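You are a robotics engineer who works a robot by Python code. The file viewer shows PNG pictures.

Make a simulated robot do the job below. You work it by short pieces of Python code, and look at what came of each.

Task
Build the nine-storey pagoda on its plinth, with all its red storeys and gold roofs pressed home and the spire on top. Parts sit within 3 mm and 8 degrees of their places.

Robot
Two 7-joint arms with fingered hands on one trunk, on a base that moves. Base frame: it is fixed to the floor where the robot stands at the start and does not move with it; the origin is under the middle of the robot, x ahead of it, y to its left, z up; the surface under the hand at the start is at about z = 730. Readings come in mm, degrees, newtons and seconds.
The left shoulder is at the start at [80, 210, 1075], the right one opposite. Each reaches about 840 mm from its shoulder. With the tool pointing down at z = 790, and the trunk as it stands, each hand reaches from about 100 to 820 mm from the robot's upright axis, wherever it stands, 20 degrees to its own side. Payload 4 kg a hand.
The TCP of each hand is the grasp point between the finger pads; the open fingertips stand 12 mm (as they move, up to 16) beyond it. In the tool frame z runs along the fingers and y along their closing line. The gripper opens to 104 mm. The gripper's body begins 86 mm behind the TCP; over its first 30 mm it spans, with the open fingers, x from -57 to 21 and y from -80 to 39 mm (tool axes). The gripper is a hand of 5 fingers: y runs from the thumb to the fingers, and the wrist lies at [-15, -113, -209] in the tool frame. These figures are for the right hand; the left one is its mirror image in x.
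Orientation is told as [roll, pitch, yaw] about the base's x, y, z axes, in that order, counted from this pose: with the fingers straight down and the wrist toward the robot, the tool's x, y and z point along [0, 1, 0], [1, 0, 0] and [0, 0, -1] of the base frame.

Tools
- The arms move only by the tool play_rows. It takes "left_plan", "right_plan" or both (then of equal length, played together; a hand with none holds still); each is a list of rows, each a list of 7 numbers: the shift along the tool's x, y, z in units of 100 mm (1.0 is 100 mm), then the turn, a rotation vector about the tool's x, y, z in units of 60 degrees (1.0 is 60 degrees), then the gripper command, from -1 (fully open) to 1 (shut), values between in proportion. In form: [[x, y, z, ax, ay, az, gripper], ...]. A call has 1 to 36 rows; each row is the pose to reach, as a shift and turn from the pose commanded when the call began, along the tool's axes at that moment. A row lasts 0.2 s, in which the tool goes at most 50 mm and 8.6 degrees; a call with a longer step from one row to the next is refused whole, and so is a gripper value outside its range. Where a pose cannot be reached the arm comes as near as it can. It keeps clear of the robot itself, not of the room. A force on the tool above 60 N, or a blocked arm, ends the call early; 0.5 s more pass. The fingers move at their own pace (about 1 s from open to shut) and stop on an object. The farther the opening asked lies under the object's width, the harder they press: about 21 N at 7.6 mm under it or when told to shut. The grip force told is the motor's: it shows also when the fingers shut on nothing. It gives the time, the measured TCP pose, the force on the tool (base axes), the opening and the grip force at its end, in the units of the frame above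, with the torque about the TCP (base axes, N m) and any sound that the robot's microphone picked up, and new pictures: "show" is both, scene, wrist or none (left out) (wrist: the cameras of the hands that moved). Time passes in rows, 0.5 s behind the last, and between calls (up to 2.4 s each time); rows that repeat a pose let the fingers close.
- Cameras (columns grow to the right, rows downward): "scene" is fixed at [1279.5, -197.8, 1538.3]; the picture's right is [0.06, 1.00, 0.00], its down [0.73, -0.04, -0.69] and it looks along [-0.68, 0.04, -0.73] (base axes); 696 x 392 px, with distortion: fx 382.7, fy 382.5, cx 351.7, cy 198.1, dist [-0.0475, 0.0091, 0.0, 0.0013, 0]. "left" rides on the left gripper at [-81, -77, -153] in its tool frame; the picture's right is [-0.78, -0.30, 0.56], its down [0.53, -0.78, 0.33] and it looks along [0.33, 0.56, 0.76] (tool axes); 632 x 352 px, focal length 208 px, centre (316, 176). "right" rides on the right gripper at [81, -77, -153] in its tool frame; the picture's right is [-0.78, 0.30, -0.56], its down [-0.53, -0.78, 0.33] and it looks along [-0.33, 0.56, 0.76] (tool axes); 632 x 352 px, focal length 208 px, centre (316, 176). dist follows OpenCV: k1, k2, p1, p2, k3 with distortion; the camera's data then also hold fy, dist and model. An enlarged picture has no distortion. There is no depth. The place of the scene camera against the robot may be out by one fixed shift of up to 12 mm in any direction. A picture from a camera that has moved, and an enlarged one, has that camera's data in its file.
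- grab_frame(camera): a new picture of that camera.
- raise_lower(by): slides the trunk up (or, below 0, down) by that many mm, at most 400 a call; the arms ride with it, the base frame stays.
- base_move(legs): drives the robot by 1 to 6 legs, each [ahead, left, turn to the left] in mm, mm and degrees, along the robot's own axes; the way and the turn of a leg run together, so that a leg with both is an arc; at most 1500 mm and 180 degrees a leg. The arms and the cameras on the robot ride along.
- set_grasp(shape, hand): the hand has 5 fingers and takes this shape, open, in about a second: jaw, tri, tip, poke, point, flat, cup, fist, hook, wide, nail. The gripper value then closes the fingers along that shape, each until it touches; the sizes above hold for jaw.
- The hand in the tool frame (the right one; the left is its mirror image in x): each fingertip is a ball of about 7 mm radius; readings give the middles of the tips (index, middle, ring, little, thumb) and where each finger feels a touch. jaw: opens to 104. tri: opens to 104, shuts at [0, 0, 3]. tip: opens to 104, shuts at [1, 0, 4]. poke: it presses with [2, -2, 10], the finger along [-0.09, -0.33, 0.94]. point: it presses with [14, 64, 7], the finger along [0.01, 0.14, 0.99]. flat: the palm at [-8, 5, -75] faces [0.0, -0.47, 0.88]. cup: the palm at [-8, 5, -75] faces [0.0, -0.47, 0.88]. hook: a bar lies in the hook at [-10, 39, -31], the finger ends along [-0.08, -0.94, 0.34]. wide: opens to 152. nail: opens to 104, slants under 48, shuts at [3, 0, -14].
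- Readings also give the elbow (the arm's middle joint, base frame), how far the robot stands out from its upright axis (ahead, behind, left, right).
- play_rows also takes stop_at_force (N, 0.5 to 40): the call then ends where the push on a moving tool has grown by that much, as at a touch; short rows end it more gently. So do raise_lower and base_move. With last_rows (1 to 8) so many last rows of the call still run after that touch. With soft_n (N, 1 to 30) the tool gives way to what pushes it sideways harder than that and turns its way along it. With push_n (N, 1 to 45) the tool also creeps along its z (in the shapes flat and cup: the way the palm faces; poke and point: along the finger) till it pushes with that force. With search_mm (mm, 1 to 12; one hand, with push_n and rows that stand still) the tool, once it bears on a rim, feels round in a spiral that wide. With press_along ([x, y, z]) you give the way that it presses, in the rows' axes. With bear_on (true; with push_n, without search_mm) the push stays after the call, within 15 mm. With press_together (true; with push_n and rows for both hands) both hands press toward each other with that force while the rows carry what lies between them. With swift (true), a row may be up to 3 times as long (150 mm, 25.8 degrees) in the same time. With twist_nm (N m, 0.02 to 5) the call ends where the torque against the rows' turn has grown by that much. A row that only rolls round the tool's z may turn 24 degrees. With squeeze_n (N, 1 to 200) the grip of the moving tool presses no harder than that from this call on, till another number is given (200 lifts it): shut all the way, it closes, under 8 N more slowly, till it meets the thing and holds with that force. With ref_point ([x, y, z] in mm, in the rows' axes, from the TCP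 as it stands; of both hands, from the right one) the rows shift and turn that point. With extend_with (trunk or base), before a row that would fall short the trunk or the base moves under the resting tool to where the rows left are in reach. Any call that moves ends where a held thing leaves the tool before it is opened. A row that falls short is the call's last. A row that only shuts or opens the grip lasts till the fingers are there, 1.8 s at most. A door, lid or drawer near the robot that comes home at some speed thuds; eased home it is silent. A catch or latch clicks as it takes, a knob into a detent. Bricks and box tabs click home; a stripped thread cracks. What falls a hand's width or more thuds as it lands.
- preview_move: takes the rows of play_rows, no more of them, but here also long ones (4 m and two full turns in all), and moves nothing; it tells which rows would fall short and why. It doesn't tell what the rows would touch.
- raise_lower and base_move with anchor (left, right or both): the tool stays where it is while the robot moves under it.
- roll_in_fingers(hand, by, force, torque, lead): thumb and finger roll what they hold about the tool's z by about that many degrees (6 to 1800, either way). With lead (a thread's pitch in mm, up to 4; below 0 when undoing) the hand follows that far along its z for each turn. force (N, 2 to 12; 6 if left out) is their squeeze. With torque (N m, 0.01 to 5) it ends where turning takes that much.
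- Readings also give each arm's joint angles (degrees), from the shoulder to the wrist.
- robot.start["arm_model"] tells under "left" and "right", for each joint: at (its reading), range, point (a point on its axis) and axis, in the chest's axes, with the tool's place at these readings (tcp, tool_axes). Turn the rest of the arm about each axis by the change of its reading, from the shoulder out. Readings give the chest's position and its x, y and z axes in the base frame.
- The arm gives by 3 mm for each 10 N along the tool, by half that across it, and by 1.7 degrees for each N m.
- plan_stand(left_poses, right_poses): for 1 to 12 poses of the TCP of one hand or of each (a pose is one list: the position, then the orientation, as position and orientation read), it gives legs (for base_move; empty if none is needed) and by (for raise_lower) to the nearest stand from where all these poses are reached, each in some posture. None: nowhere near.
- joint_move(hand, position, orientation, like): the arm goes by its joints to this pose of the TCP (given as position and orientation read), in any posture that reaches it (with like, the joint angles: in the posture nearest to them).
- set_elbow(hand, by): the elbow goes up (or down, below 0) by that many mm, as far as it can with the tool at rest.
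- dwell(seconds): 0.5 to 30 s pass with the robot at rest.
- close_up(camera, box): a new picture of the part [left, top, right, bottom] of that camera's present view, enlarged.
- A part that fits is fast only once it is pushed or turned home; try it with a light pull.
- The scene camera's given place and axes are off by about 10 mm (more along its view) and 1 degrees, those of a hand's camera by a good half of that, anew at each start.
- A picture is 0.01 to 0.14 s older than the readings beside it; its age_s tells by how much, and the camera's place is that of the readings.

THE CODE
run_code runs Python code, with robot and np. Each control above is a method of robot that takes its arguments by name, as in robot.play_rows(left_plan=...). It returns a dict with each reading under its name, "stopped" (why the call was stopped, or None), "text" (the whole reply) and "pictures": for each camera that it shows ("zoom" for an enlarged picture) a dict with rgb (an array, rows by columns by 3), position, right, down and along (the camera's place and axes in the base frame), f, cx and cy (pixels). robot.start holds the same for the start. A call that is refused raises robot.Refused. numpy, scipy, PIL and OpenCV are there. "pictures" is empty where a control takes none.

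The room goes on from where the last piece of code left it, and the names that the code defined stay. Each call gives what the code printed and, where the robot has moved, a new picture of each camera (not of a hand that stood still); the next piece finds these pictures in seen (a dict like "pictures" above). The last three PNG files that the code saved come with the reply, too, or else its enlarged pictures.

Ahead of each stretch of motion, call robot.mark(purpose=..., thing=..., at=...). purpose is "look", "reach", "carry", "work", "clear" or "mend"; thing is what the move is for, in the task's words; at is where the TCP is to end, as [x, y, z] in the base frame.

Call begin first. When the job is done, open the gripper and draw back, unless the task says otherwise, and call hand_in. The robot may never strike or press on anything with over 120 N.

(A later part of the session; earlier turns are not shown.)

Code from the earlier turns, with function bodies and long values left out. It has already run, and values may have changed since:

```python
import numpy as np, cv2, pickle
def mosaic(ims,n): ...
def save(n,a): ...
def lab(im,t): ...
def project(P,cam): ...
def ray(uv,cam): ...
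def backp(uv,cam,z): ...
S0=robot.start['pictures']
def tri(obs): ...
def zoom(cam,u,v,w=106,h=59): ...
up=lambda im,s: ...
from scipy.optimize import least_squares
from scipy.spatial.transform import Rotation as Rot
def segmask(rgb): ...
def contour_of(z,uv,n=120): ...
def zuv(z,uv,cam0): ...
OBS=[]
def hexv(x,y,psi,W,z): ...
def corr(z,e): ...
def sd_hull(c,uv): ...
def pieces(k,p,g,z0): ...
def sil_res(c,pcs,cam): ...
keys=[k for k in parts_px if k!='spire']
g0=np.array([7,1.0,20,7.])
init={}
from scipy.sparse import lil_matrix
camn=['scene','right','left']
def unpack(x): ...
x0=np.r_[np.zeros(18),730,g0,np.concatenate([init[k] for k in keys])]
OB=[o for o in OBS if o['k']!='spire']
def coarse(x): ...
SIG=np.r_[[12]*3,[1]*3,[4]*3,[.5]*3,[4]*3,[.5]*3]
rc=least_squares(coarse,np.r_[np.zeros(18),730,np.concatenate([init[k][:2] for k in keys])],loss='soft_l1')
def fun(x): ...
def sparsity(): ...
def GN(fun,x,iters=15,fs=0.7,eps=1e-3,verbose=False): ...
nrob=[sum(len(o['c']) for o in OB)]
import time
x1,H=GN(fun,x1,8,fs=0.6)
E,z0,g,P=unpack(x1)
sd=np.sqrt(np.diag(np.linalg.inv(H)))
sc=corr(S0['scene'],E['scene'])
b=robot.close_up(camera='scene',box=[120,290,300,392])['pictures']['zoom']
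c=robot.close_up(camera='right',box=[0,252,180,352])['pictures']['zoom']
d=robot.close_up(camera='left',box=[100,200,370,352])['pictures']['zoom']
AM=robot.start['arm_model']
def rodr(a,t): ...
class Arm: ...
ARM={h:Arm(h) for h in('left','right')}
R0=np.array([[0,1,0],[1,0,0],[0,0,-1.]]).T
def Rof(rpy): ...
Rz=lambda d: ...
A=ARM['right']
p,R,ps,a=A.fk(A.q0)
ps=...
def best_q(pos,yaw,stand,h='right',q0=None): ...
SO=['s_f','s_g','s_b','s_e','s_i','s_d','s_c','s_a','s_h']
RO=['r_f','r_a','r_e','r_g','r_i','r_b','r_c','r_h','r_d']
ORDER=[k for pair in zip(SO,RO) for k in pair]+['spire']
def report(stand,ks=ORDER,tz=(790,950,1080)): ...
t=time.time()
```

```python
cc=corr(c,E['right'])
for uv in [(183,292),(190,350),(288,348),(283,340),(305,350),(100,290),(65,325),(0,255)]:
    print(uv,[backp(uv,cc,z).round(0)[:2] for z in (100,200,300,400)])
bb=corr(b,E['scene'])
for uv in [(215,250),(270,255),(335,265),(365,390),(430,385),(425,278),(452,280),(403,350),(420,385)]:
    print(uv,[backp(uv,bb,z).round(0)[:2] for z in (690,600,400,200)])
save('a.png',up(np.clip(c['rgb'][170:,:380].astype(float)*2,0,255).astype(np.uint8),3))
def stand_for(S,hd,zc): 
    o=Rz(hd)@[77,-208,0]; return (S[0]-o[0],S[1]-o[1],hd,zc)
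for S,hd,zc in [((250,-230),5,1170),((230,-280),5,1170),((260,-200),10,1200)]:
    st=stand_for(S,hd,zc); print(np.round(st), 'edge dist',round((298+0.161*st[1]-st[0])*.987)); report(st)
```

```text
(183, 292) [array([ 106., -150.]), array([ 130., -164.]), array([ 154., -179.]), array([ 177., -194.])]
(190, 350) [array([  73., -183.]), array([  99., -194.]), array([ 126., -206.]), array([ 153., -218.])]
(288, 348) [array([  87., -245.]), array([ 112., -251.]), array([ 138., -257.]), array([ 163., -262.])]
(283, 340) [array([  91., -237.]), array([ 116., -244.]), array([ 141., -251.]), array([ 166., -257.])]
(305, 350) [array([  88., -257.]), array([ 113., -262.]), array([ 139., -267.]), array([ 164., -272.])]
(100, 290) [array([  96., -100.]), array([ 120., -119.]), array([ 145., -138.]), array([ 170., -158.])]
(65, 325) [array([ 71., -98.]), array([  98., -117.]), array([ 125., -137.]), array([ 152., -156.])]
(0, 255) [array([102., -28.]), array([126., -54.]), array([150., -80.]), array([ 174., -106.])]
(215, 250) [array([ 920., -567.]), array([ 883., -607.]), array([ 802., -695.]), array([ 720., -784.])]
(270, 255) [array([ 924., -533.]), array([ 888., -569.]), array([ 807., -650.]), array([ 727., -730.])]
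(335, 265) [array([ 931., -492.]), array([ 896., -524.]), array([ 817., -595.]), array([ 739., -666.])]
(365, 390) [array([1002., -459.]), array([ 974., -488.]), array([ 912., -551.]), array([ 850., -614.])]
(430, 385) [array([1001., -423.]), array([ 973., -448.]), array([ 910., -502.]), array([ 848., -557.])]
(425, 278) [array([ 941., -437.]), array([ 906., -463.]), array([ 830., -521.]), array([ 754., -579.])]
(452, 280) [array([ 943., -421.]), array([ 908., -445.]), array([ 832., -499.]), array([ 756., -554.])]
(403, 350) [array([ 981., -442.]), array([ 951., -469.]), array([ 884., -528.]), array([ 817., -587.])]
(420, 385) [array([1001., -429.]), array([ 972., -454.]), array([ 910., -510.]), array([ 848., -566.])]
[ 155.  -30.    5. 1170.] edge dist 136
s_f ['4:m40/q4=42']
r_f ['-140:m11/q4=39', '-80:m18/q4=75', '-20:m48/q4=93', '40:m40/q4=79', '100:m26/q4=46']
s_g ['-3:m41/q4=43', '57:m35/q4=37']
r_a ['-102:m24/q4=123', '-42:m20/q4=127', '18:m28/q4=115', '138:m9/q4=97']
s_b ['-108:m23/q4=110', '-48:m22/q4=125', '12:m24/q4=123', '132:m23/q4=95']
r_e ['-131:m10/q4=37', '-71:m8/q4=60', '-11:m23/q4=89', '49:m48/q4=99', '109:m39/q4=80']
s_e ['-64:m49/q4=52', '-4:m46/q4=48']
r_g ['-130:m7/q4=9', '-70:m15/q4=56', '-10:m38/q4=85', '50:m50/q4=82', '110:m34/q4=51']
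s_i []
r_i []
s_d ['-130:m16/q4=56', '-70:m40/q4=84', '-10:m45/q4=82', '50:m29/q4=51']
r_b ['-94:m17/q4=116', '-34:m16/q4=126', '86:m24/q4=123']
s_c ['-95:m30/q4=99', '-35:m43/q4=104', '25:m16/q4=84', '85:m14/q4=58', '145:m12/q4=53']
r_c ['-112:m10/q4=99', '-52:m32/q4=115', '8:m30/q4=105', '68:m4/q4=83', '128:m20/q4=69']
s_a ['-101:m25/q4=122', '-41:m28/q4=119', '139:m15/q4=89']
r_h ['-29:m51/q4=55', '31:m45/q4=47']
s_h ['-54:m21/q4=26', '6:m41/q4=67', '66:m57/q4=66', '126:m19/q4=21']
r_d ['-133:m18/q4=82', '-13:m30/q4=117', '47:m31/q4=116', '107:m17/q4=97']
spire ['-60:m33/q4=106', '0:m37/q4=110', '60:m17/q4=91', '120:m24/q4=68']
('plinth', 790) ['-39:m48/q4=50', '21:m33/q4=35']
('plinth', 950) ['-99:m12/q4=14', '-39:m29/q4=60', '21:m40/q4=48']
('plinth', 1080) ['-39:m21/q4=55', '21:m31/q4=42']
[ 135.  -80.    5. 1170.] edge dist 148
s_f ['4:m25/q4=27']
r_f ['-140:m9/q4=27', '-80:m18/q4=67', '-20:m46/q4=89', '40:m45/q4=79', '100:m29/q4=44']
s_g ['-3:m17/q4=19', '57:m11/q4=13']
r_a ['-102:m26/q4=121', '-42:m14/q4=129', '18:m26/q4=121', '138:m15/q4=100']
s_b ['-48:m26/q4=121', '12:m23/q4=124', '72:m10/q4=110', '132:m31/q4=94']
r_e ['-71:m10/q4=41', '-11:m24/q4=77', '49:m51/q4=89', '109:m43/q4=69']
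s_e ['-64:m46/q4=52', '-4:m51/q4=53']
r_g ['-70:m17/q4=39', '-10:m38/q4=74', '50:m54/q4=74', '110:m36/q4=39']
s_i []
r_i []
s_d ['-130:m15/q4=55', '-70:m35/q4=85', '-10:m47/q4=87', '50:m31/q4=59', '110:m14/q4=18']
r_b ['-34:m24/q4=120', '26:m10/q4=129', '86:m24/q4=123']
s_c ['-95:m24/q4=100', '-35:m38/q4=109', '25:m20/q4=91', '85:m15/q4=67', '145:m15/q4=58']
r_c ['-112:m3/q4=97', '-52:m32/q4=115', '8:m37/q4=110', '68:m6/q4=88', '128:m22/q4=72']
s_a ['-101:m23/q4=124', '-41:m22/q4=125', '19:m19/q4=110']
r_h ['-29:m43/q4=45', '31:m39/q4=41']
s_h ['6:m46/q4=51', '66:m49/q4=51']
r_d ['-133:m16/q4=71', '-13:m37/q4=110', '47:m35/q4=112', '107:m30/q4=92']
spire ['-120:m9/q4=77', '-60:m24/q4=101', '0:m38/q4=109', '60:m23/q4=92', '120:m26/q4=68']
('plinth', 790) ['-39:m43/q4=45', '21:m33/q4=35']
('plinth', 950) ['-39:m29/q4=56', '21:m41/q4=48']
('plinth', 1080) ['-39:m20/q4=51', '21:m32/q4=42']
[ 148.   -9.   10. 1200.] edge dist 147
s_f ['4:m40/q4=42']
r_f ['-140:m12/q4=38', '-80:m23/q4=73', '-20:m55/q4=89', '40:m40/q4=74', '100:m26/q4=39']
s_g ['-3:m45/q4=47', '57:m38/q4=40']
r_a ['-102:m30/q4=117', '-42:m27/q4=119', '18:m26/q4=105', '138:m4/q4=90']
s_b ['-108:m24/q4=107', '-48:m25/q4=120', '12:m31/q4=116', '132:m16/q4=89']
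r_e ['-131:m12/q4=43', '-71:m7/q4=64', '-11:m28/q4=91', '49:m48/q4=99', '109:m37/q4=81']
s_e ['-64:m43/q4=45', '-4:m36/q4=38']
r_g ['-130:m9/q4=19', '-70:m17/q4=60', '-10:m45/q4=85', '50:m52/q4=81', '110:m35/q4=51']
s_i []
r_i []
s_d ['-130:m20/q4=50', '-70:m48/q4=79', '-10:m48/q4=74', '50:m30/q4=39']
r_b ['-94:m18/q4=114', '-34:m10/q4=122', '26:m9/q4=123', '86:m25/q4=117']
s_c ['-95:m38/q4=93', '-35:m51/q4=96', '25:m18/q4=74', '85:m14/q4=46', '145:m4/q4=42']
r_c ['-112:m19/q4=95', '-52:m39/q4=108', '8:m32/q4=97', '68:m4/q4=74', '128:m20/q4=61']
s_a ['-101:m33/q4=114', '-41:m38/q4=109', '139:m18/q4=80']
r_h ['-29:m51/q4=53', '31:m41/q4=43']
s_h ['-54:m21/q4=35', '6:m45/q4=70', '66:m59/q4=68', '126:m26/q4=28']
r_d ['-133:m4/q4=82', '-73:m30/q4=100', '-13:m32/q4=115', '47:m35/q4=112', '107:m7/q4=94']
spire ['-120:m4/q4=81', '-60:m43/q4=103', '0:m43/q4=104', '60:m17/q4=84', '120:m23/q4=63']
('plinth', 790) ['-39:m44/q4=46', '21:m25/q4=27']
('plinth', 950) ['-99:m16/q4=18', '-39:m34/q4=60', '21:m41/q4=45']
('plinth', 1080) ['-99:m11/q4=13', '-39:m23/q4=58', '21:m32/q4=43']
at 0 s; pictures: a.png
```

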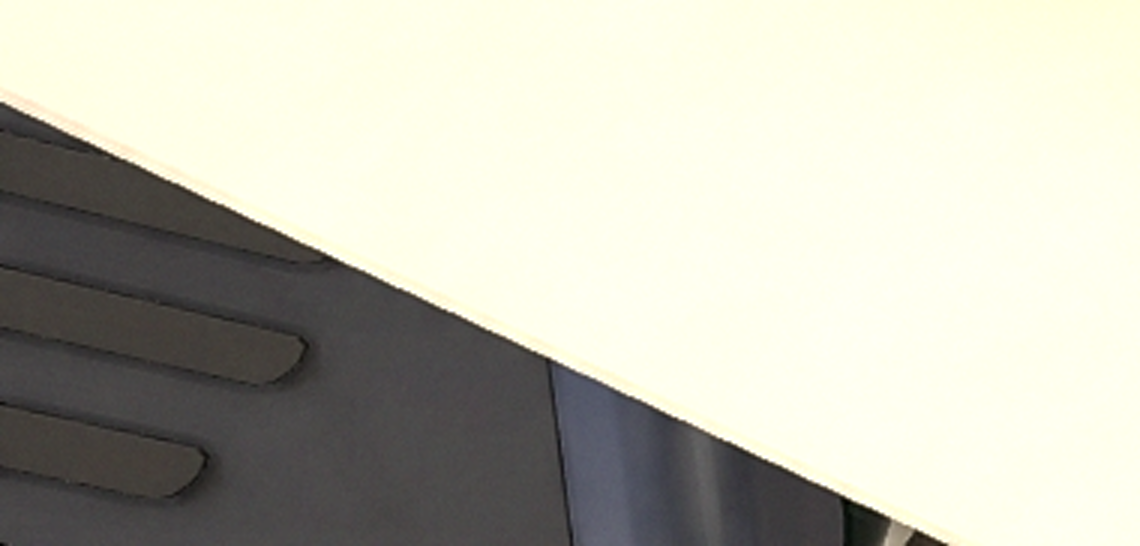

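```python
zc_=robot.close_up(camera='scene',box=[325,95,441,160])['pictures']['zoom']
zt_=robot.close_up(camera='scene',box=[325,0,441,65])['pictures']['zoom']
ims=[]
for zz in (zt_,zc_):
    im=up(np.clip(255*(zz['rgb']/255.)**0.55,0,255).astype(np.uint8),2).copy(); cz=corr(zz,E['scene'])
    for x,col in ((-100,(0,0,255)),(0,(0,255,0)),(100,(255,0,0)),(200,(255,255,0))):
        for z in range(400,1300,20):
            u=project([x,0,z],cz)*2; cv2.circle(im,(int(u[0]),int(u[1])),2,col,-1)
    ims.append(im)
save('a.png',mosaic(ims,1))
```

```text
at 0 s; pictures: a.png
```

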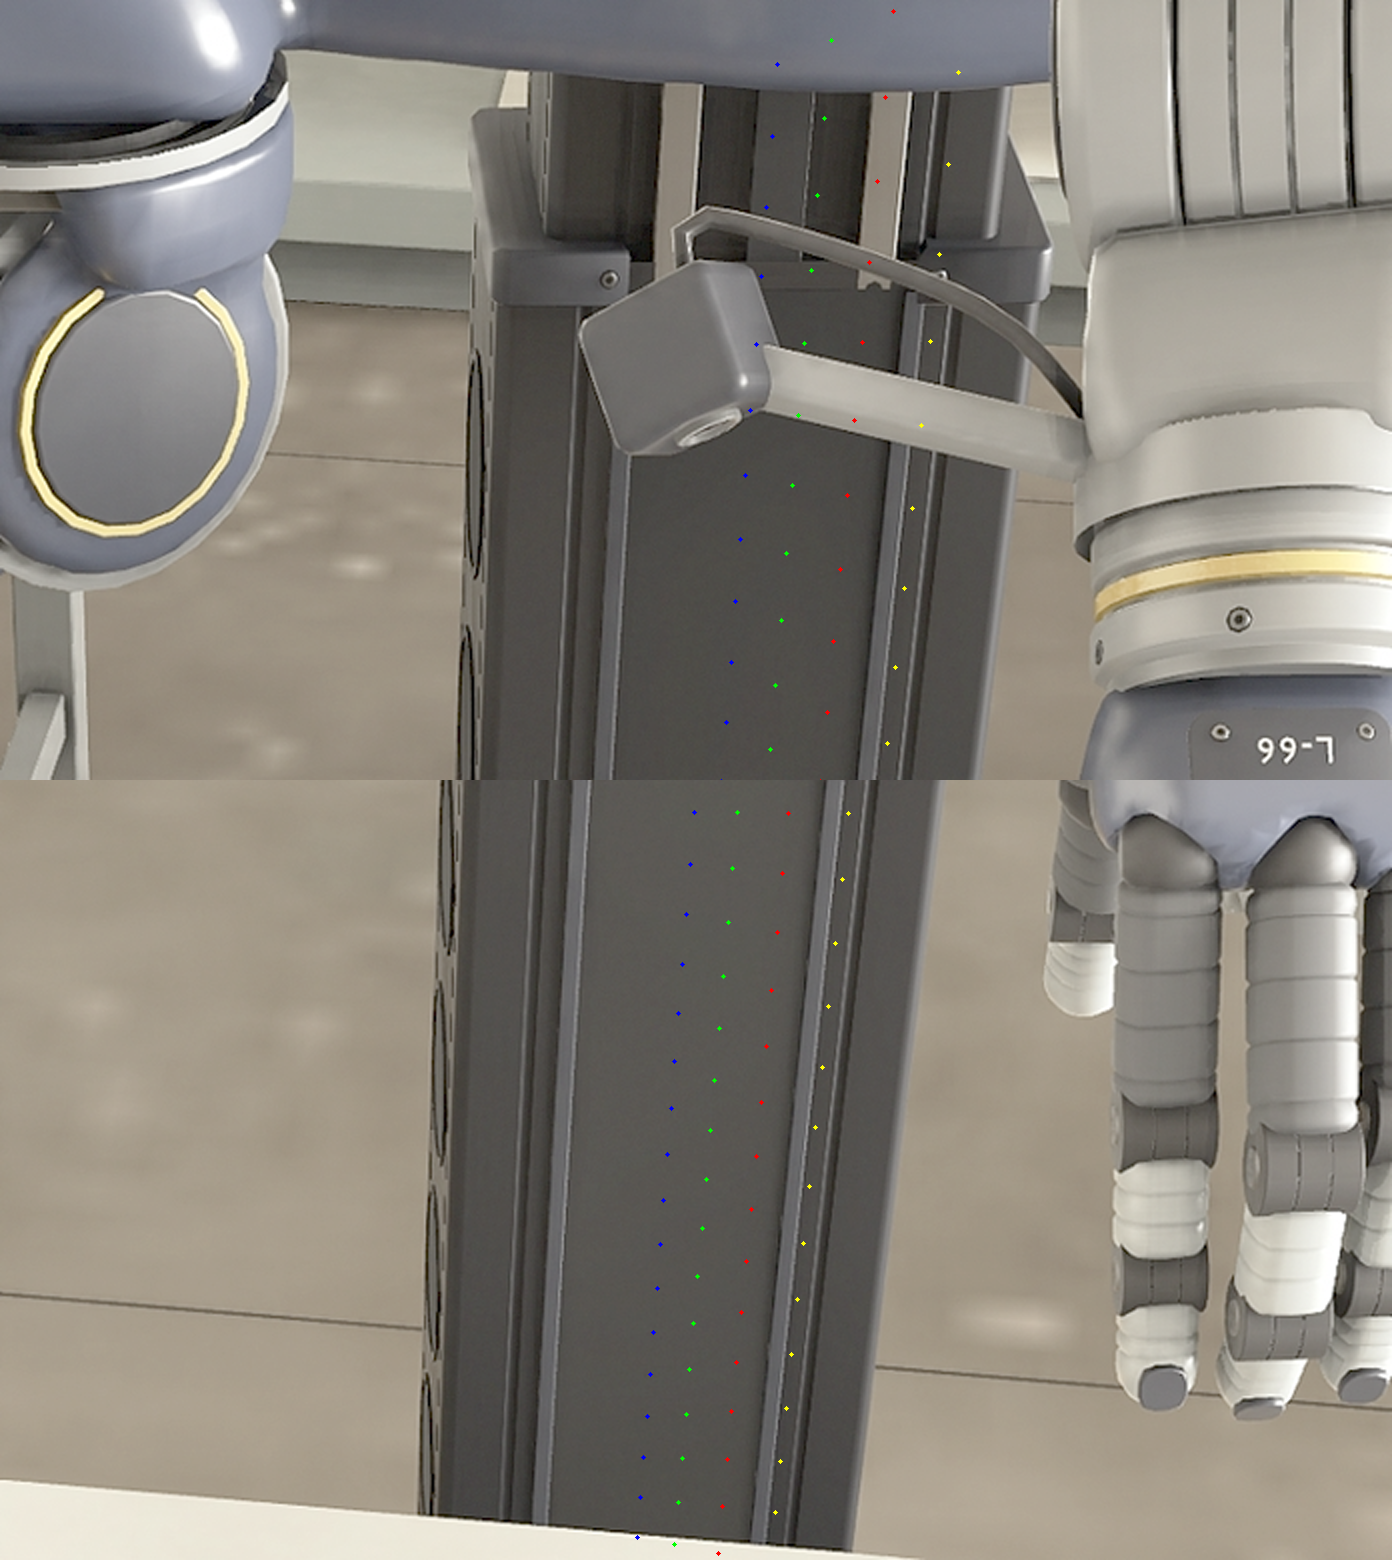

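```python
LOG=[]
def upd(r,show=True):
    global ST
    ST=r; LOG.append({k:v for k,v in r.items() if k!='pictures'})
    if show:
        print('stop',r['stopped'],'| t',r.get('time'),'| pos',r['right_position'],r['right_orientation'],'| F',r['right_wrist_force'],'T',r['right_torque'],'| w',r['right_grip_width'],'gf',r['right_gripper_force'])
        known=set(robot.start.keys())
        ex={k:v for k,v in r.items() if k not in known}
        if ex: print('   ',ex)
    return r
robot.mark(purpose='reach',thing='largest red storey',at=[650,-320,1135])
r=upd(robot.raise_lower(by=95))
r=upd(robot.base_move(legs=[[145,-28,10]]))
print(r['text'])
```

```text
stop None | t 1.7 | pos [444.0, -392.0, 1134.7] [0.2, 0.0, 0.0] | F [-0.2, 0.7, 0.4] T [-0.06, 0.0, -0.04] | w 103.6 gf 0.0
stop None | t 3.7 | pos [654.9, -322.3, 1134.7] [0.3, 0.3, 10.2] | F [-0.1, 0.1, -0.6] T [0.0, 0.02, -0.02] | w 103.6 gf 0.0
time: 3.7
left_position: [727.3, 77.3, 1156.4]
left_orientation: [0.1, 0.3, 10.1]
left_wrist_force: [1.6, -0.3, 0.0]
left_torque: [0.05, -0.01, 0.02]
left_grip_width: 103.7
left_gripper_force: 0.2
left_shape: jaw
left_fingertips: [[-5.6, 57.5, 3.0], [11.1, 58.7, 4.0], [27.7, 59.8, 0.5], [42.6, 56.6, -19.1], [-0.2, -58.6, 1.8]]
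left_joint angles: [-24.8, 82.0, -4.8, 65.1, -12.1, -113.0, 18.7]
left_elbow: [472.8, 135.8, 1107.1]
right_position: [654.9, -322.3, 1134.7]
right_orientation: [0.3, 0.3, 10.2]
right_wrist_force: [-0.1, 0.1, -0.6]
right_torque: [0.0, 0.02, -0.02]
right_grip_width: 103.6
right_gripper_force: 0.0
right_shape: jaw
right_fingertips: [[6.0, 57.8, 2.9], [-10.9, 59.6, 3.5], [-28.5, 58.8, -0.4], [-43.9, 56.9, -19.4], [0.6, -59.0, 2.2]]
right_joint angles: [62.7, 76.2, -28.5, 98.3, 63.8, -115.5, 10.1]
right_elbow: [428.2, -442.2, 1082.1]
trunk travel left (down, up): [-544.0, 296.0]
robot x, y, heading: [141.5, -13.8, 10.1]
stands out: [665.0, 270.0, 294.0, 539.0]
chest position: [150.5, -16.2, 1169.1]
chest axes: [[0.9845, 0.1754, -0.0041], [-0.1754, 0.9845, 0.0017], [0.0043, -0.0009, 1.0]]
at 4 s; pictures: scene, right, left
```

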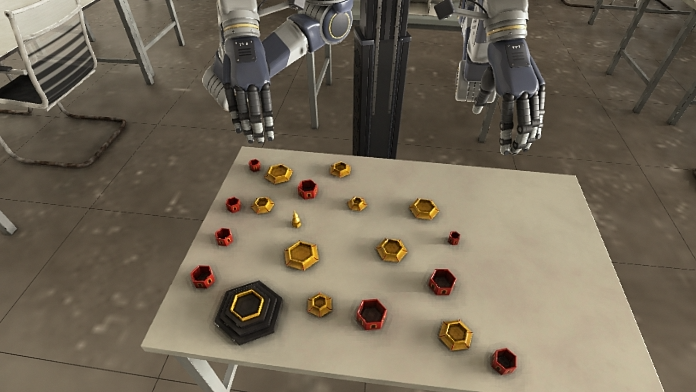

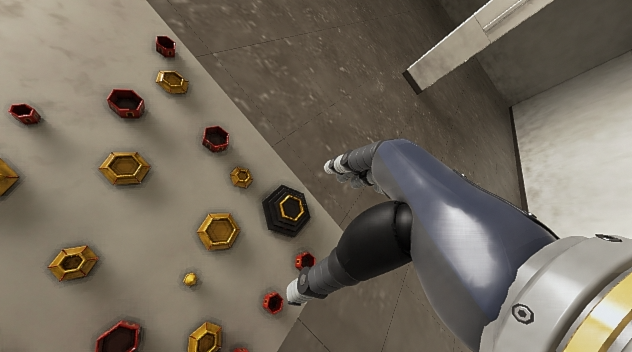

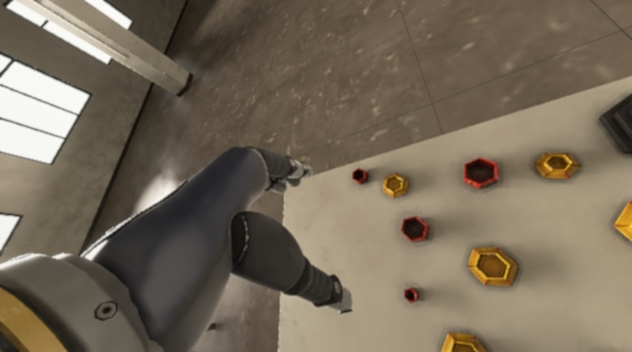

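```python
G=g.copy(); Z0=z0
for o in OB: o['st']=None if o['cam']=='scene' else o['cam']+'0'
STN={'right0':np.zeros(6),'left0':np.zeros(6)}
def zoom_pts(cam,pts,full,margin=6,minw=None):
    W,H=(696,392) if cam=='scene' else (632,352)
    uv=project(pts,full); lo=uv.min(0)-margin; hi=uv.max(0)+margin
    w=max(hi[0]-lo[0],(hi[1]-lo[1])*W/H,minw or W/6); w=min(w,W); h=w*H/W
    c=(lo+hi)/2; l=int(np.clip(c[0]-w/2,0,W-w)); t=int(np.clip(c[1]-h/2,0,H-h))
    return robot.close_up(camera=cam,box=[l,t,min(W,l+int(np.ceil(w))),min(H,t+int(np.ceil(h)))])['pictures']['zoom']
def collect(cam,full,name,ks):
    out=[]
    cf=corr(full,E[cam])
    for k in ks:
        pts=np.vstack(pieces(k,P[k],G,Z0))
        if np.min((pts-cf['position'])@cf['along'])<40: continue
        uv=project(pts,cf)
        if uv[:,0].min()<2 or uv[:,0].max()>630 or uv[:,1].min()<2 or uv[:,1].max()>350: continue
        z=zoom_pts(cam,pts,cf); cz=corr(z,E[cam])
        try: c=contour_of(z,project(pts.mean(0),cz))
        except Exception: continue
        if len(c)<60: continue
        r=sil_res(c,pieces(k,P[k],G,Z0),cz)
        f=least_squares(lambda d: sil_res(c+d,pieces(k,P[k],G,Z0),cz),[0,0],loss='soft_l1')
        med=np.median(abs(f.fun)); 
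        if med<2.5 and np.linalg.norm(f.x)<40 and np.mean(abs(f.fun)>5)<0.15: out.append(dict(k=k,cam=cam,z=z,c=c,st=name))
        print(k,f.x.round(1),round(med,1),end=' | ')
    STN[name]=np.zeros(6); print(); return out
def bundle(OB,iters=6,fs=0.6,zprior=(730,10),extra=None):
    global E,Z0,G
    blocks={('E',c):E[c].copy() for c in camn}; blocks['z']=np.array([Z0]); blocks['g']=G.copy()
    for k in keys: blocks[('P',k)]=P[k].copy()
    for s in STN: blocks[('S',s)]=STN[s].copy()
    off={};n=0
    for b,v in blocks.items(): off[b]=slice(n,n+len(v)); n+=len(v)
    x=np.concatenate(list(blocks.values()))
    def res(o,x):
        e=x[off[('E',o['cam'])]]+(x[off[('S',o['st'])]] if o['st'] else 0)
        return sil_res(o['c'],pieces(o['k'],x[off[('P',o['k'])]],x[off['g']],x[off['z']][0]),corr(o['z'],e))
    for it in range(iters):
        f=fs if it>=2 else 3.
        H=np.zeros((n,n));b=np.zeros(n)
        for o in OB:
            r=res(o,x); ar=np.arange(n)
            idx=np.r_[ar[off[('E',o['cam'])]],ar[off['z']],ar[off['g']],ar[off[('P',o['k'])]]]
            J=[]
            for i in idx:
                y=x.copy();y[i]+=1e-3;J.append((res(o,y)-r)/1e-3)
            J=np.stack(J,1)
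            if o['st']: idx=np.r_[idx,ar[off[('S',o['st'])]]]; J=np.hstack([J,J[:,:6]])
            w=0.25/(1+(r/f)**2)
            H[np.ix_(idx,idx)]+=J.T@(J*w[:,None]); b[idx]+=J.T@(w*r)
        def prior(sl,mu,sg):
            i=np.arange(n)[sl]; H[i,i]+=1/np.asarray(sg)**2; b[i]+=(x[i]-mu)/np.asarray(sg)**2
        prior(slice(0,18),0,SIG); prior(off['z'],*zprior)
        for s in STN: prior(off[('S',s)],0,np.array([.5,.5,.5,.1,.1,.1]))
        for k in keys:
            if k[:2]=='r_': prior(slice(off[('P',k)].start+4,off[('P',k)].stop),x[off[('P',k)]][3]-22,0.5)
        x=x-np.linalg.solve(H+1e-6*np.eye(n),b)
    sd=np.sqrt(np.diag(np.linalg.inv(H+1e-6*np.eye(n))))
    E={c:x[off[('E',c)]] for c in camn}; Z0=x[off['z']][0]; G=x[off['g']]
    for k in keys: P[k]=x[off[('P',k)]]
    for s in STN: STN[s]=x[off[('S',s)]]
    for c in camn: print(c,E[c].round(2),sd[off[('E',c)]].round(2))
    print('z0',round(Z0,2),sd[off['z']].round(2),'G',G.round(2))
    for s in STN: print(s,STN[s].round(2))
    print('med',np.median([np.median(abs(res(o,x))) for o in OB]).round(2),'plinth',P['plinth'].round(1),'s_f',P['s_f'].round(1))
np.set_printoptions(suppress=True,linewidth=170)
OB+=collect('right',seen['right'],'right1',keys)
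OB+=collect('left',seen['left'],'left1',keys)
t=time.time(); bundle(OB); print(time.time()-t)
```

```text
s_d [-1.8 -3.5] 0.3 | s_e [-1.4 -3.8] 4.4 | s_f [-4.3 -5.1] 0.2 | s_g [-7.2 -6.4] 0.4 | s_h [-12.6  -7.5] 0.8 | s_i [-6.2 -5.5] 0.3 | r_d [-9.  -3.9] 0.6 | r_f [-3.8 -4.1] 0.3 | r_g [-6.9 -5.2] 0.4 | r_h [-3.5 -4.4] 0.1 | r_i [-5.7 -5.8] 0.4 | plinth [-2.2 -4.5] 0.2 | 
s_f [-11.8  -6.4] 0.5 | s_g [-9.5 -5.3] 0.3 | s_h [-9.7 -6.3] 0.2 | s_i [-7.5 -3. ] 0.2 | r_g [-11.9  -7.7] 0.6 | r_h [-14.3  -7.6] 0.4 | r_i [-8.8 -4.5] 0.4 | 
scene [  4.49 -16.7   14.96   0.95  -0.16  -1.03] [2.64 2.89 3.78 0.02 0.05 0.06]
right [-4.61 -1.07  0.78  0.18 -0.11  0.29] [2.64 2.46 2.55 0.08 0.08 0.09]
left [-0.77 -6.41 -0.02  0.67 -0.09  0.37] [2.45 2.43 2.52 0.09 0.08 0.09]
z0 730.99 [3.13] G [ 5.93  0.18 19.96  9.22]
right0 [ 0.01 -0.11  0.36  0.03  0.05  0.05]
left0 [0.36 0.09 0.17 0.01 0.02 0.06]
right1 [-0.08  0.09 -0.35 -0.02 -0.06 -0.04]
left1 [-0.37 -0.19 -0.17  0.02 -0.03 -0.05]
med 0.21 plinth [ 830.  -397.5   80.3   63.6   40.4] s_f [ 851.9 -122.    63.9   57.9   31.1]
2.4529919624328613
at 4 s; pictures: 115_zoom.png, 116_zoom.png, 117_zoom.png
```

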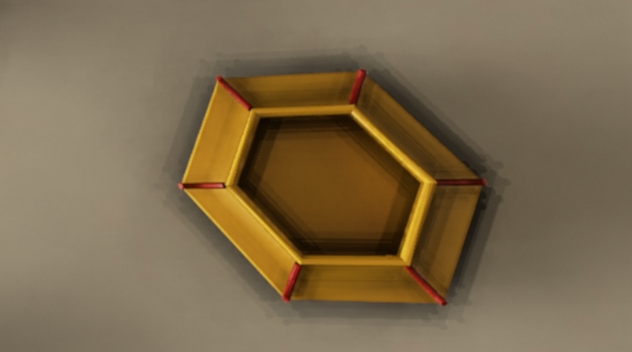

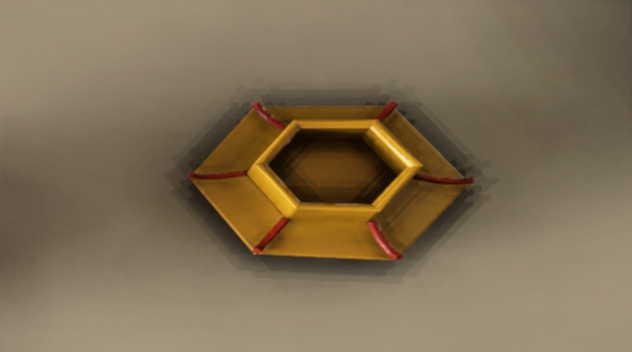

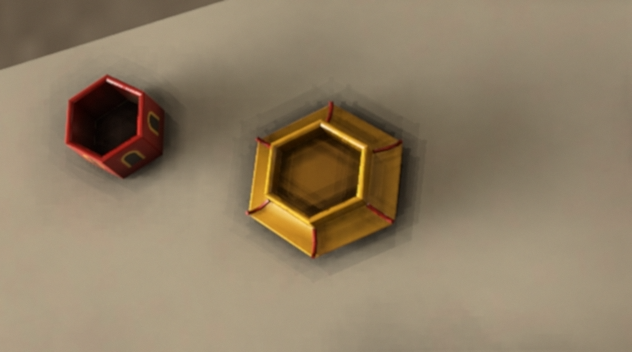

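```python
from scipy.spatial.transform import Slerp
def cur(h='right'): return np.array(ST[h+'_position'],float),Rof(ST[h+'_orientation'])
gv=lambda w: float(np.clip(1-2*w/104.,-1,1))
def rounded(pts,rad):
    pts=[np.array(p,float) for p in pts]; out=[pts[0]]
    for i in range(1,len(pts)-1):
        a,b,c=pts[i-1],pts[i],pts[i+1]; la,lc=np.linalg.norm(a-b),np.linalg.norm(c-b)
        ri=rad[i-1] if np.ndim(rad) else rad
        ra=min(ri,la*(0.95 if i==1 else .5)); rc=min(ri,lc*(0.95 if i==len(pts)-2 else .5))
        p0=b+(a-b)/la*ra; p2=b+(c-b)/lc*rc
        for t in np.linspace(0,1,25): out.append((1-t)**2*p0+2*t*(1-t)*b+t*t*p2)
    out.append(pts[-1]); return np.array(out)
def traj(pts,R1,g0,g1,h='right',rad=60,vmax=42,wmax=7.5,rot=(0,1),gr=(0,1),n=None,hold=0):
    p0,Rs=cur(h); C=rounded([p0]+list(pts),rad); s=np.r_[0,np.cumsum(np.linalg.norm(np.diff(C,axis=0),axis=1))]
    rv=Rot.from_matrix(Rs.T@R1).as_rotvec()
    for N in ([n] if n else range(2,60)):
        t=(np.arange(N)+.5)/N; ramp=min(0.5,3.0/N)
        v=np.minimum(1,np.minimum(t,1-t)/ramp)*0.9+0.1; u=np.cumsum(v)/v.sum()
        tt=(np.arange(N)+1)/N
        fr=np.clip((tt-rot[0])/(rot[1]-rot[0]),0,1); fr=0.6*fr+0.4*fr*fr*(3-2*fr)
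        if np.diff(np.r_[0,u]).max()*s[-1]<=vmax and np.diff(np.r_[0,fr]).max()*np.degrees(np.linalg.norm(rv))<=wmax: break
    W=np.stack([np.interp(u*s[-1],s,C[:,i]) for i in range(3)],1)
    fg=np.clip((tt-gr[0])/(gr[1]-gr[0]),0,1)
    rows=[list(Rs.T@(W[i]-p0)/100)+list(np.degrees(rv*fr[i])/60)+[g0+(g1-g0)*fg[i]] for i in range(N)]
    rows+= [rows[-1]]*hold
    return [[float(a) for a in r] for r in rows]
def yaw_near(psi,ref): return ref+(psi-ref+30)%60-30
k='s_f'; yw=yaw_near(P[k][2],0); tgt=[P[k][0],P[k][1],Z0+22+55]
rp=traj([[tgt[0]-15,tgt[1]-15,tgt[2]+110],tgt],Rof([0,0,yw]),-1,gv(86),rad=100)
lp=traj([[500,470,1040]],Rof([0,0,35]),-1,-1,h='left',n=len(rp))
print(len(rp),robot.preview_move(left_plan=lp,right_plan=rp)['text'])
```

```text
14 every row is in reach
left fingertips at the last pose, as now bent (base frame): [[548.0, 499.0, 1039.0], [539.0, 514.0, 1038.0], [530.0, 528.0, 1042.0], [519.0, 539.0, 1061.0], [449.0, 437.0, 1040.0]]
right fingertips at the last pose, as now bent (base frame): [[907.0, -113.0, 807.0], [909.0, -130.0, 806.0], [910.0, -147.0, 810.0], [909.0, -162.0, 829.0], [790.0, -127.0, 807.0]]
at 4 s; pictures: scene
```

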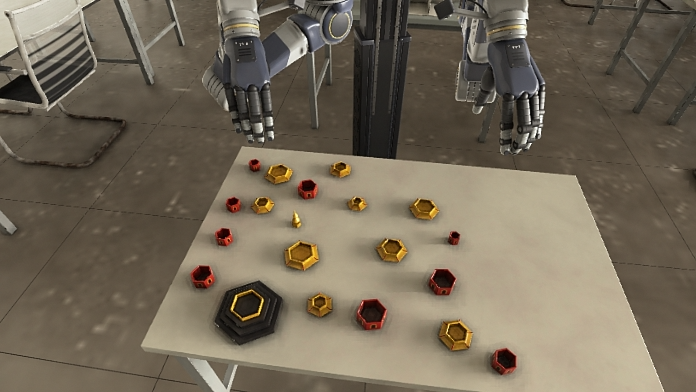

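```python
robot.mark(purpose='reach',thing='largest red storey',at=[float(a) for a in tgt])
r=upd(robot.set_grasp(shape='tri',hand='right')); print(r['right_fingertips'])
r=upd(robot.play_rows(left_plan=lp,right_plan=rp)); print(r['text']); print(tgt,yw)
```

```text
stop None | t 4.6 | pos [652.8, -324.7, 1135.2] [0.2, 0.0, 10.1] | F [0.2, -0.1, -0.3] T [-0.01, 0.0, 0.02] | w 101.9 gf 0.1
[[8.9, 57.7, 3.5], [-9.3, 59.3, 4.5], [-24.5, -7.1, -50.7], [-37.1, -8.7, -53.5], [0.6, -59.0, 2.2]]
stop None | t 8.5 | pos [849.4, -122.8, 809.7] [-0.3, 0.0, 4.1] | F [-0.9, 0.2, 0.2] T [-0.06, 0.0, 0.0] | w 85.0 gf 0.2
    {"left joints allow a turn about the tool's z of": [100.0, -170.0], "right joints allow a turn about the tool's z of": [80.0, -70.0]}
time: 8.5
left_position: [497.9, 472.1, 1041.9]
left_orientation: [-0.2, 0.0, 35.0]
left_wrist_force: [0.0, -0.7, 0.6]
left_torque: [0.02, -0.03, 0.0]
left_grip_width: 103.7
left_gripper_force: 0.1
left_shape: jaw
left_fingertips: [[-5.6, 57.5, 3.0], [11.1, 58.7, 4.0], [27.7, 59.8, 0.5], [42.6, 56.6, -19.1], [-0.2, -58.6, 1.8]]
left_joint angles: [-15.3, 83.1, 65.6, 111.2, -57.0, -98.9, -59.2]
left_elbow: [480.5, 161.2, 1123.3]
right_position: [849.4, -122.8, 809.7]
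right_orientation: [-0.3, 0.0, 4.1]
right_wrist_force: [-0.9, 0.2, 0.2]
right_torque: [-0.06, 0.0, 0.0]
right_grip_width: 85.0
right_gripper_force: 0.2
right_shape: tri
right_fingertips: [[7.1, 49.8, 4.4], [-8.4, 50.5, 3.5], [-25.4, -7.3, -54.7], [-35.6, -7.9, -62.2], [0.0, -51.3, 2.9]]
right_joint angles: [31.3, 57.5, -66.4, 60.2, 31.4, -59.1, 32.4]
right_elbow: [487.0, -314.1, 999.9]
left joints allow a turn about the tool's z of: [100.0, -170.0]
right joints allow a turn about the tool's z of: [80.0, -70.0]
trunk travel left (down, up): [-544.0, 296.0]
robot x, y, heading: [141.5, -13.8, 10.1]
stands out: [747.0, 270.0, 490.0, 430.0]
chest position: [148.0, -14.9, 1168.2]
chest axes: [[0.9845, 0.1752, -0.0031], [-0.1752, 0.9845, 0.0002], [0.0031, 0.0003, 1.0]]
[np.float64(851.8900506547894), np.float64(-121.95088586408363), np.float64(807.9942298387314)] 3.9011177573154185
at 9 s; pictures: scene, right, left
```

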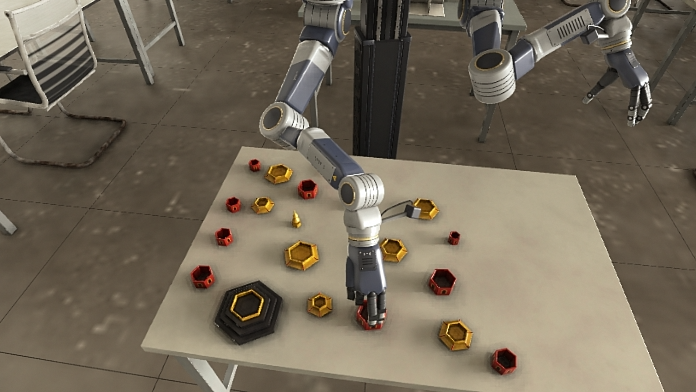

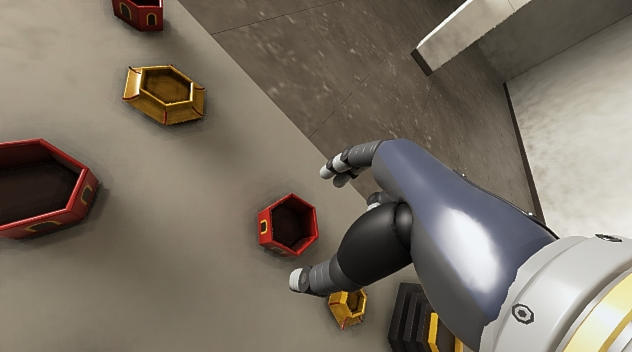

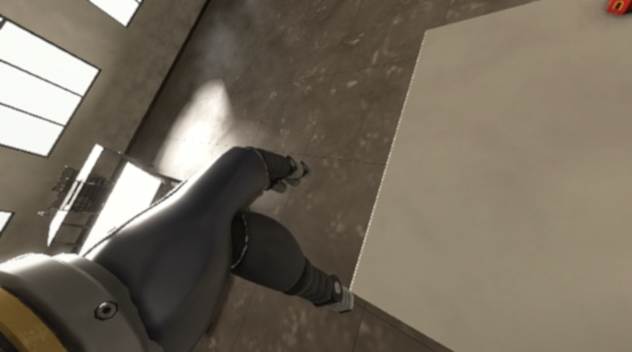

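```python
OB+=collect('right',seen['right'],'right2',['s_f','r_i'])
bundle(OB)
def tips_world(r=None):
    r=r or ST; p=np.array(r['right_position']); R=Rof(r['right_orientation']); return np.array(r['right_fingertips'])@R.T+p
def draw_tips(im,cz,s=1,rad=7):
    for t in tips_world()[[0,1,4]]:
        d=t-cz['position']; d/=np.linalg.norm(d); a=np.cross(d,[0,0,1.]); a/=np.linalg.norm(a); b=np.cross(d,a)
        th=np.linspace(0,2*np.pi,40)[:,None]
        uv=(project(t+rad*(np.cos(th)*a+np.sin(th)*b),cz)-.5)*s+(s-1)/2
        cv2.polylines(im,[(uv*16).astype(np.int32)],True,(0,255,0),1,cv2.LINE_AA,4)
ims=[]
for cam in ('right','scene'):
    for T in ([tips_world()[[0,1]]],[tips_world()[[4]]]):
        z=zoom_pts(cam,T[0],corr(seen[cam],E[cam]),margin=14); im=z['rgb'].copy(); draw_tips(im,corr(z,E[cam])); ims.append(im)
save('a.png',mosaic(ims,2))
```

```text
s_f [6.3 1.8] 0.5 | r_i [5.5 1. ] 0.6 | 
scene [  4.77 -15.33  12.63   0.95  -0.2   -1.07] [2.65 2.53 2.73 0.02 0.07 0.07]
right [-3.55 -1.02  1.46  0.24 -0.11  0.24] [2.39 2.42 2.5  0.08 0.08 0.09]
left [-0.72 -7.15  0.24  0.64 -0.11  0.33] [2.43 2.28 2.52 0.1  0.08 0.1 ]
z0 729.63 [2.72] G [ 5.96  0.15 19.94  9.24]
right0 [-0.1   0.07  0.44  0.    0.02  0.05]
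left0 [0.46 0.11 0.2  0.   0.03 0.07]
right1 [-0.17 -0.02 -0.36 -0.03 -0.08 -0.04]
left1 [-0.47 -0.22 -0.19  0.02 -0.04 -0.05]
right2 [ 0.22 -0.07 -0.06  0.04  0.05 -0.  ]
med 0.22 plinth [ 831.7 -398.4   80.4   63.8   40.5] s_f [ 853.4 -122.1   63.9   58.    31.2]
at 9 s; pictures: a.png
```

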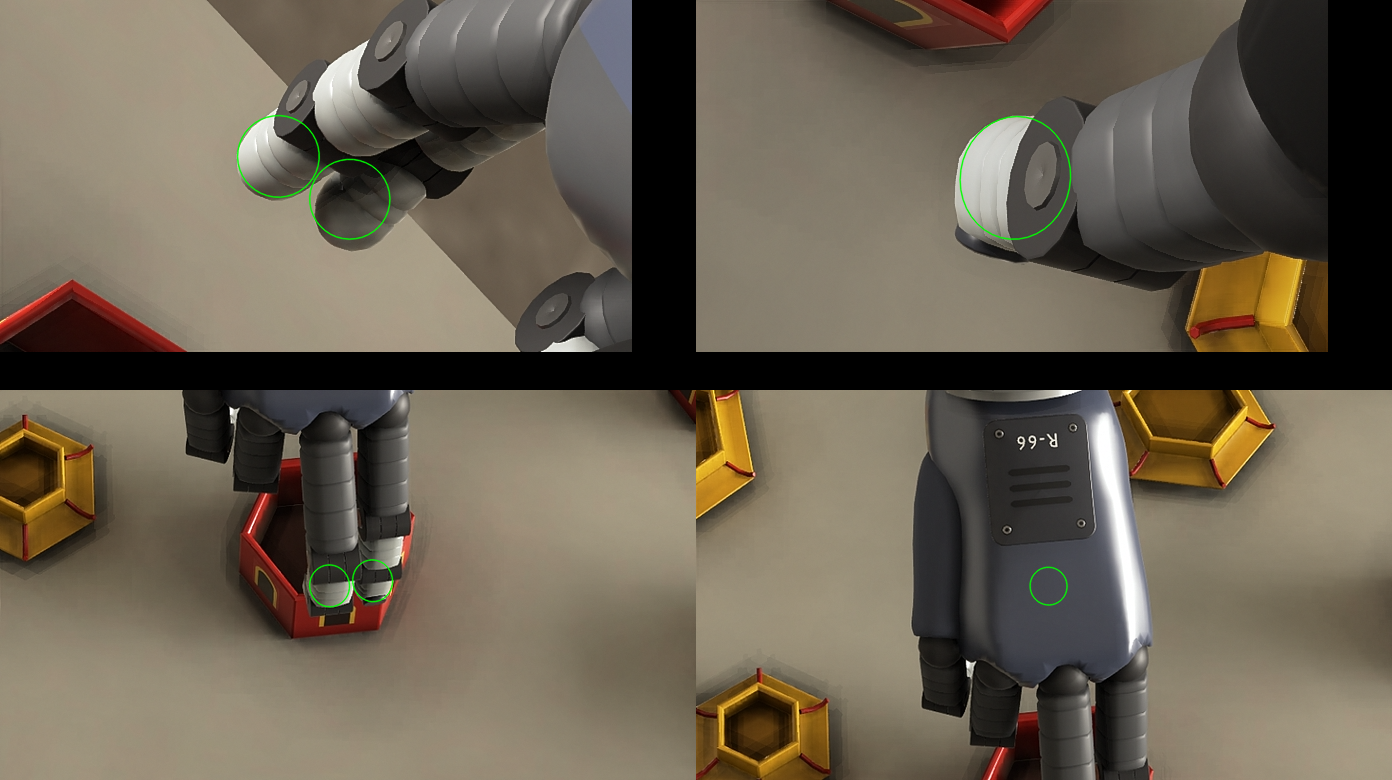

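```python
def grasp_rows(p,yaw,w_open,g_close=1.0):
    rows=traj([p],Rof([0,0,yaw]),gv(w_open),gv(w_open),vmax=22)
    return rows+[rows[-1][:6]+[g_close]]
k='s_f'; yw=yaw_near(P[k][2],0); tgt=[P[k][0],P[k][1],Z0+25]
robot.mark(purpose='reach',thing='largest red storey',at=[float(a) for a in tgt])
rows=grasp_rows(tgt,yw,86); print(len(rows))
r=upd(robot.play_rows(right_plan=rows)); print(r['right_fingertips'],tgt)
ims=[]
for cam in ('right','scene'):
    z=zoom_pts(cam,np.vstack(pieces(k,P[k],G,Z0)),corr(robot.grab_frame(camera=cam)['pictures'][cam],E[cam]),margin=14); im=z['rgb'].copy(); draw_tips(im,corr(z,E[cam])); ims.append(up(im,1.4))
save('a.png',mosaic(ims,2))
```

```text
5
stop None | t 11.6 | pos [853.1, -122.8, 755.6] [0.0, -0.1, 3.9] | F [0.7, -0.7, -0.4] T [-0.04, 0.0, -0.02] | w 50.5 gf 20.8
    {'right_touch': [[9.3, 29.7, 3.4], [-8.0, 30.4, 4.2], None, None, [-0.6, -28.4, 3.5]], "right joints allow a turn about the tool's z of": [70.0, -60.0]}
[[9.3, 33.6, 3.9], [-7.7, 34.0, 4.3], [-24.2, -7.0, -59.5], [-35.7, -7.5, -65.4], [0.3, -33.0, 2.7]] [np.float64(853.3859570867945), np.float64(-122.09150472875405), np.float64(754.6344785611725)]
at 12 s; pictures: scene, right, a.png
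```

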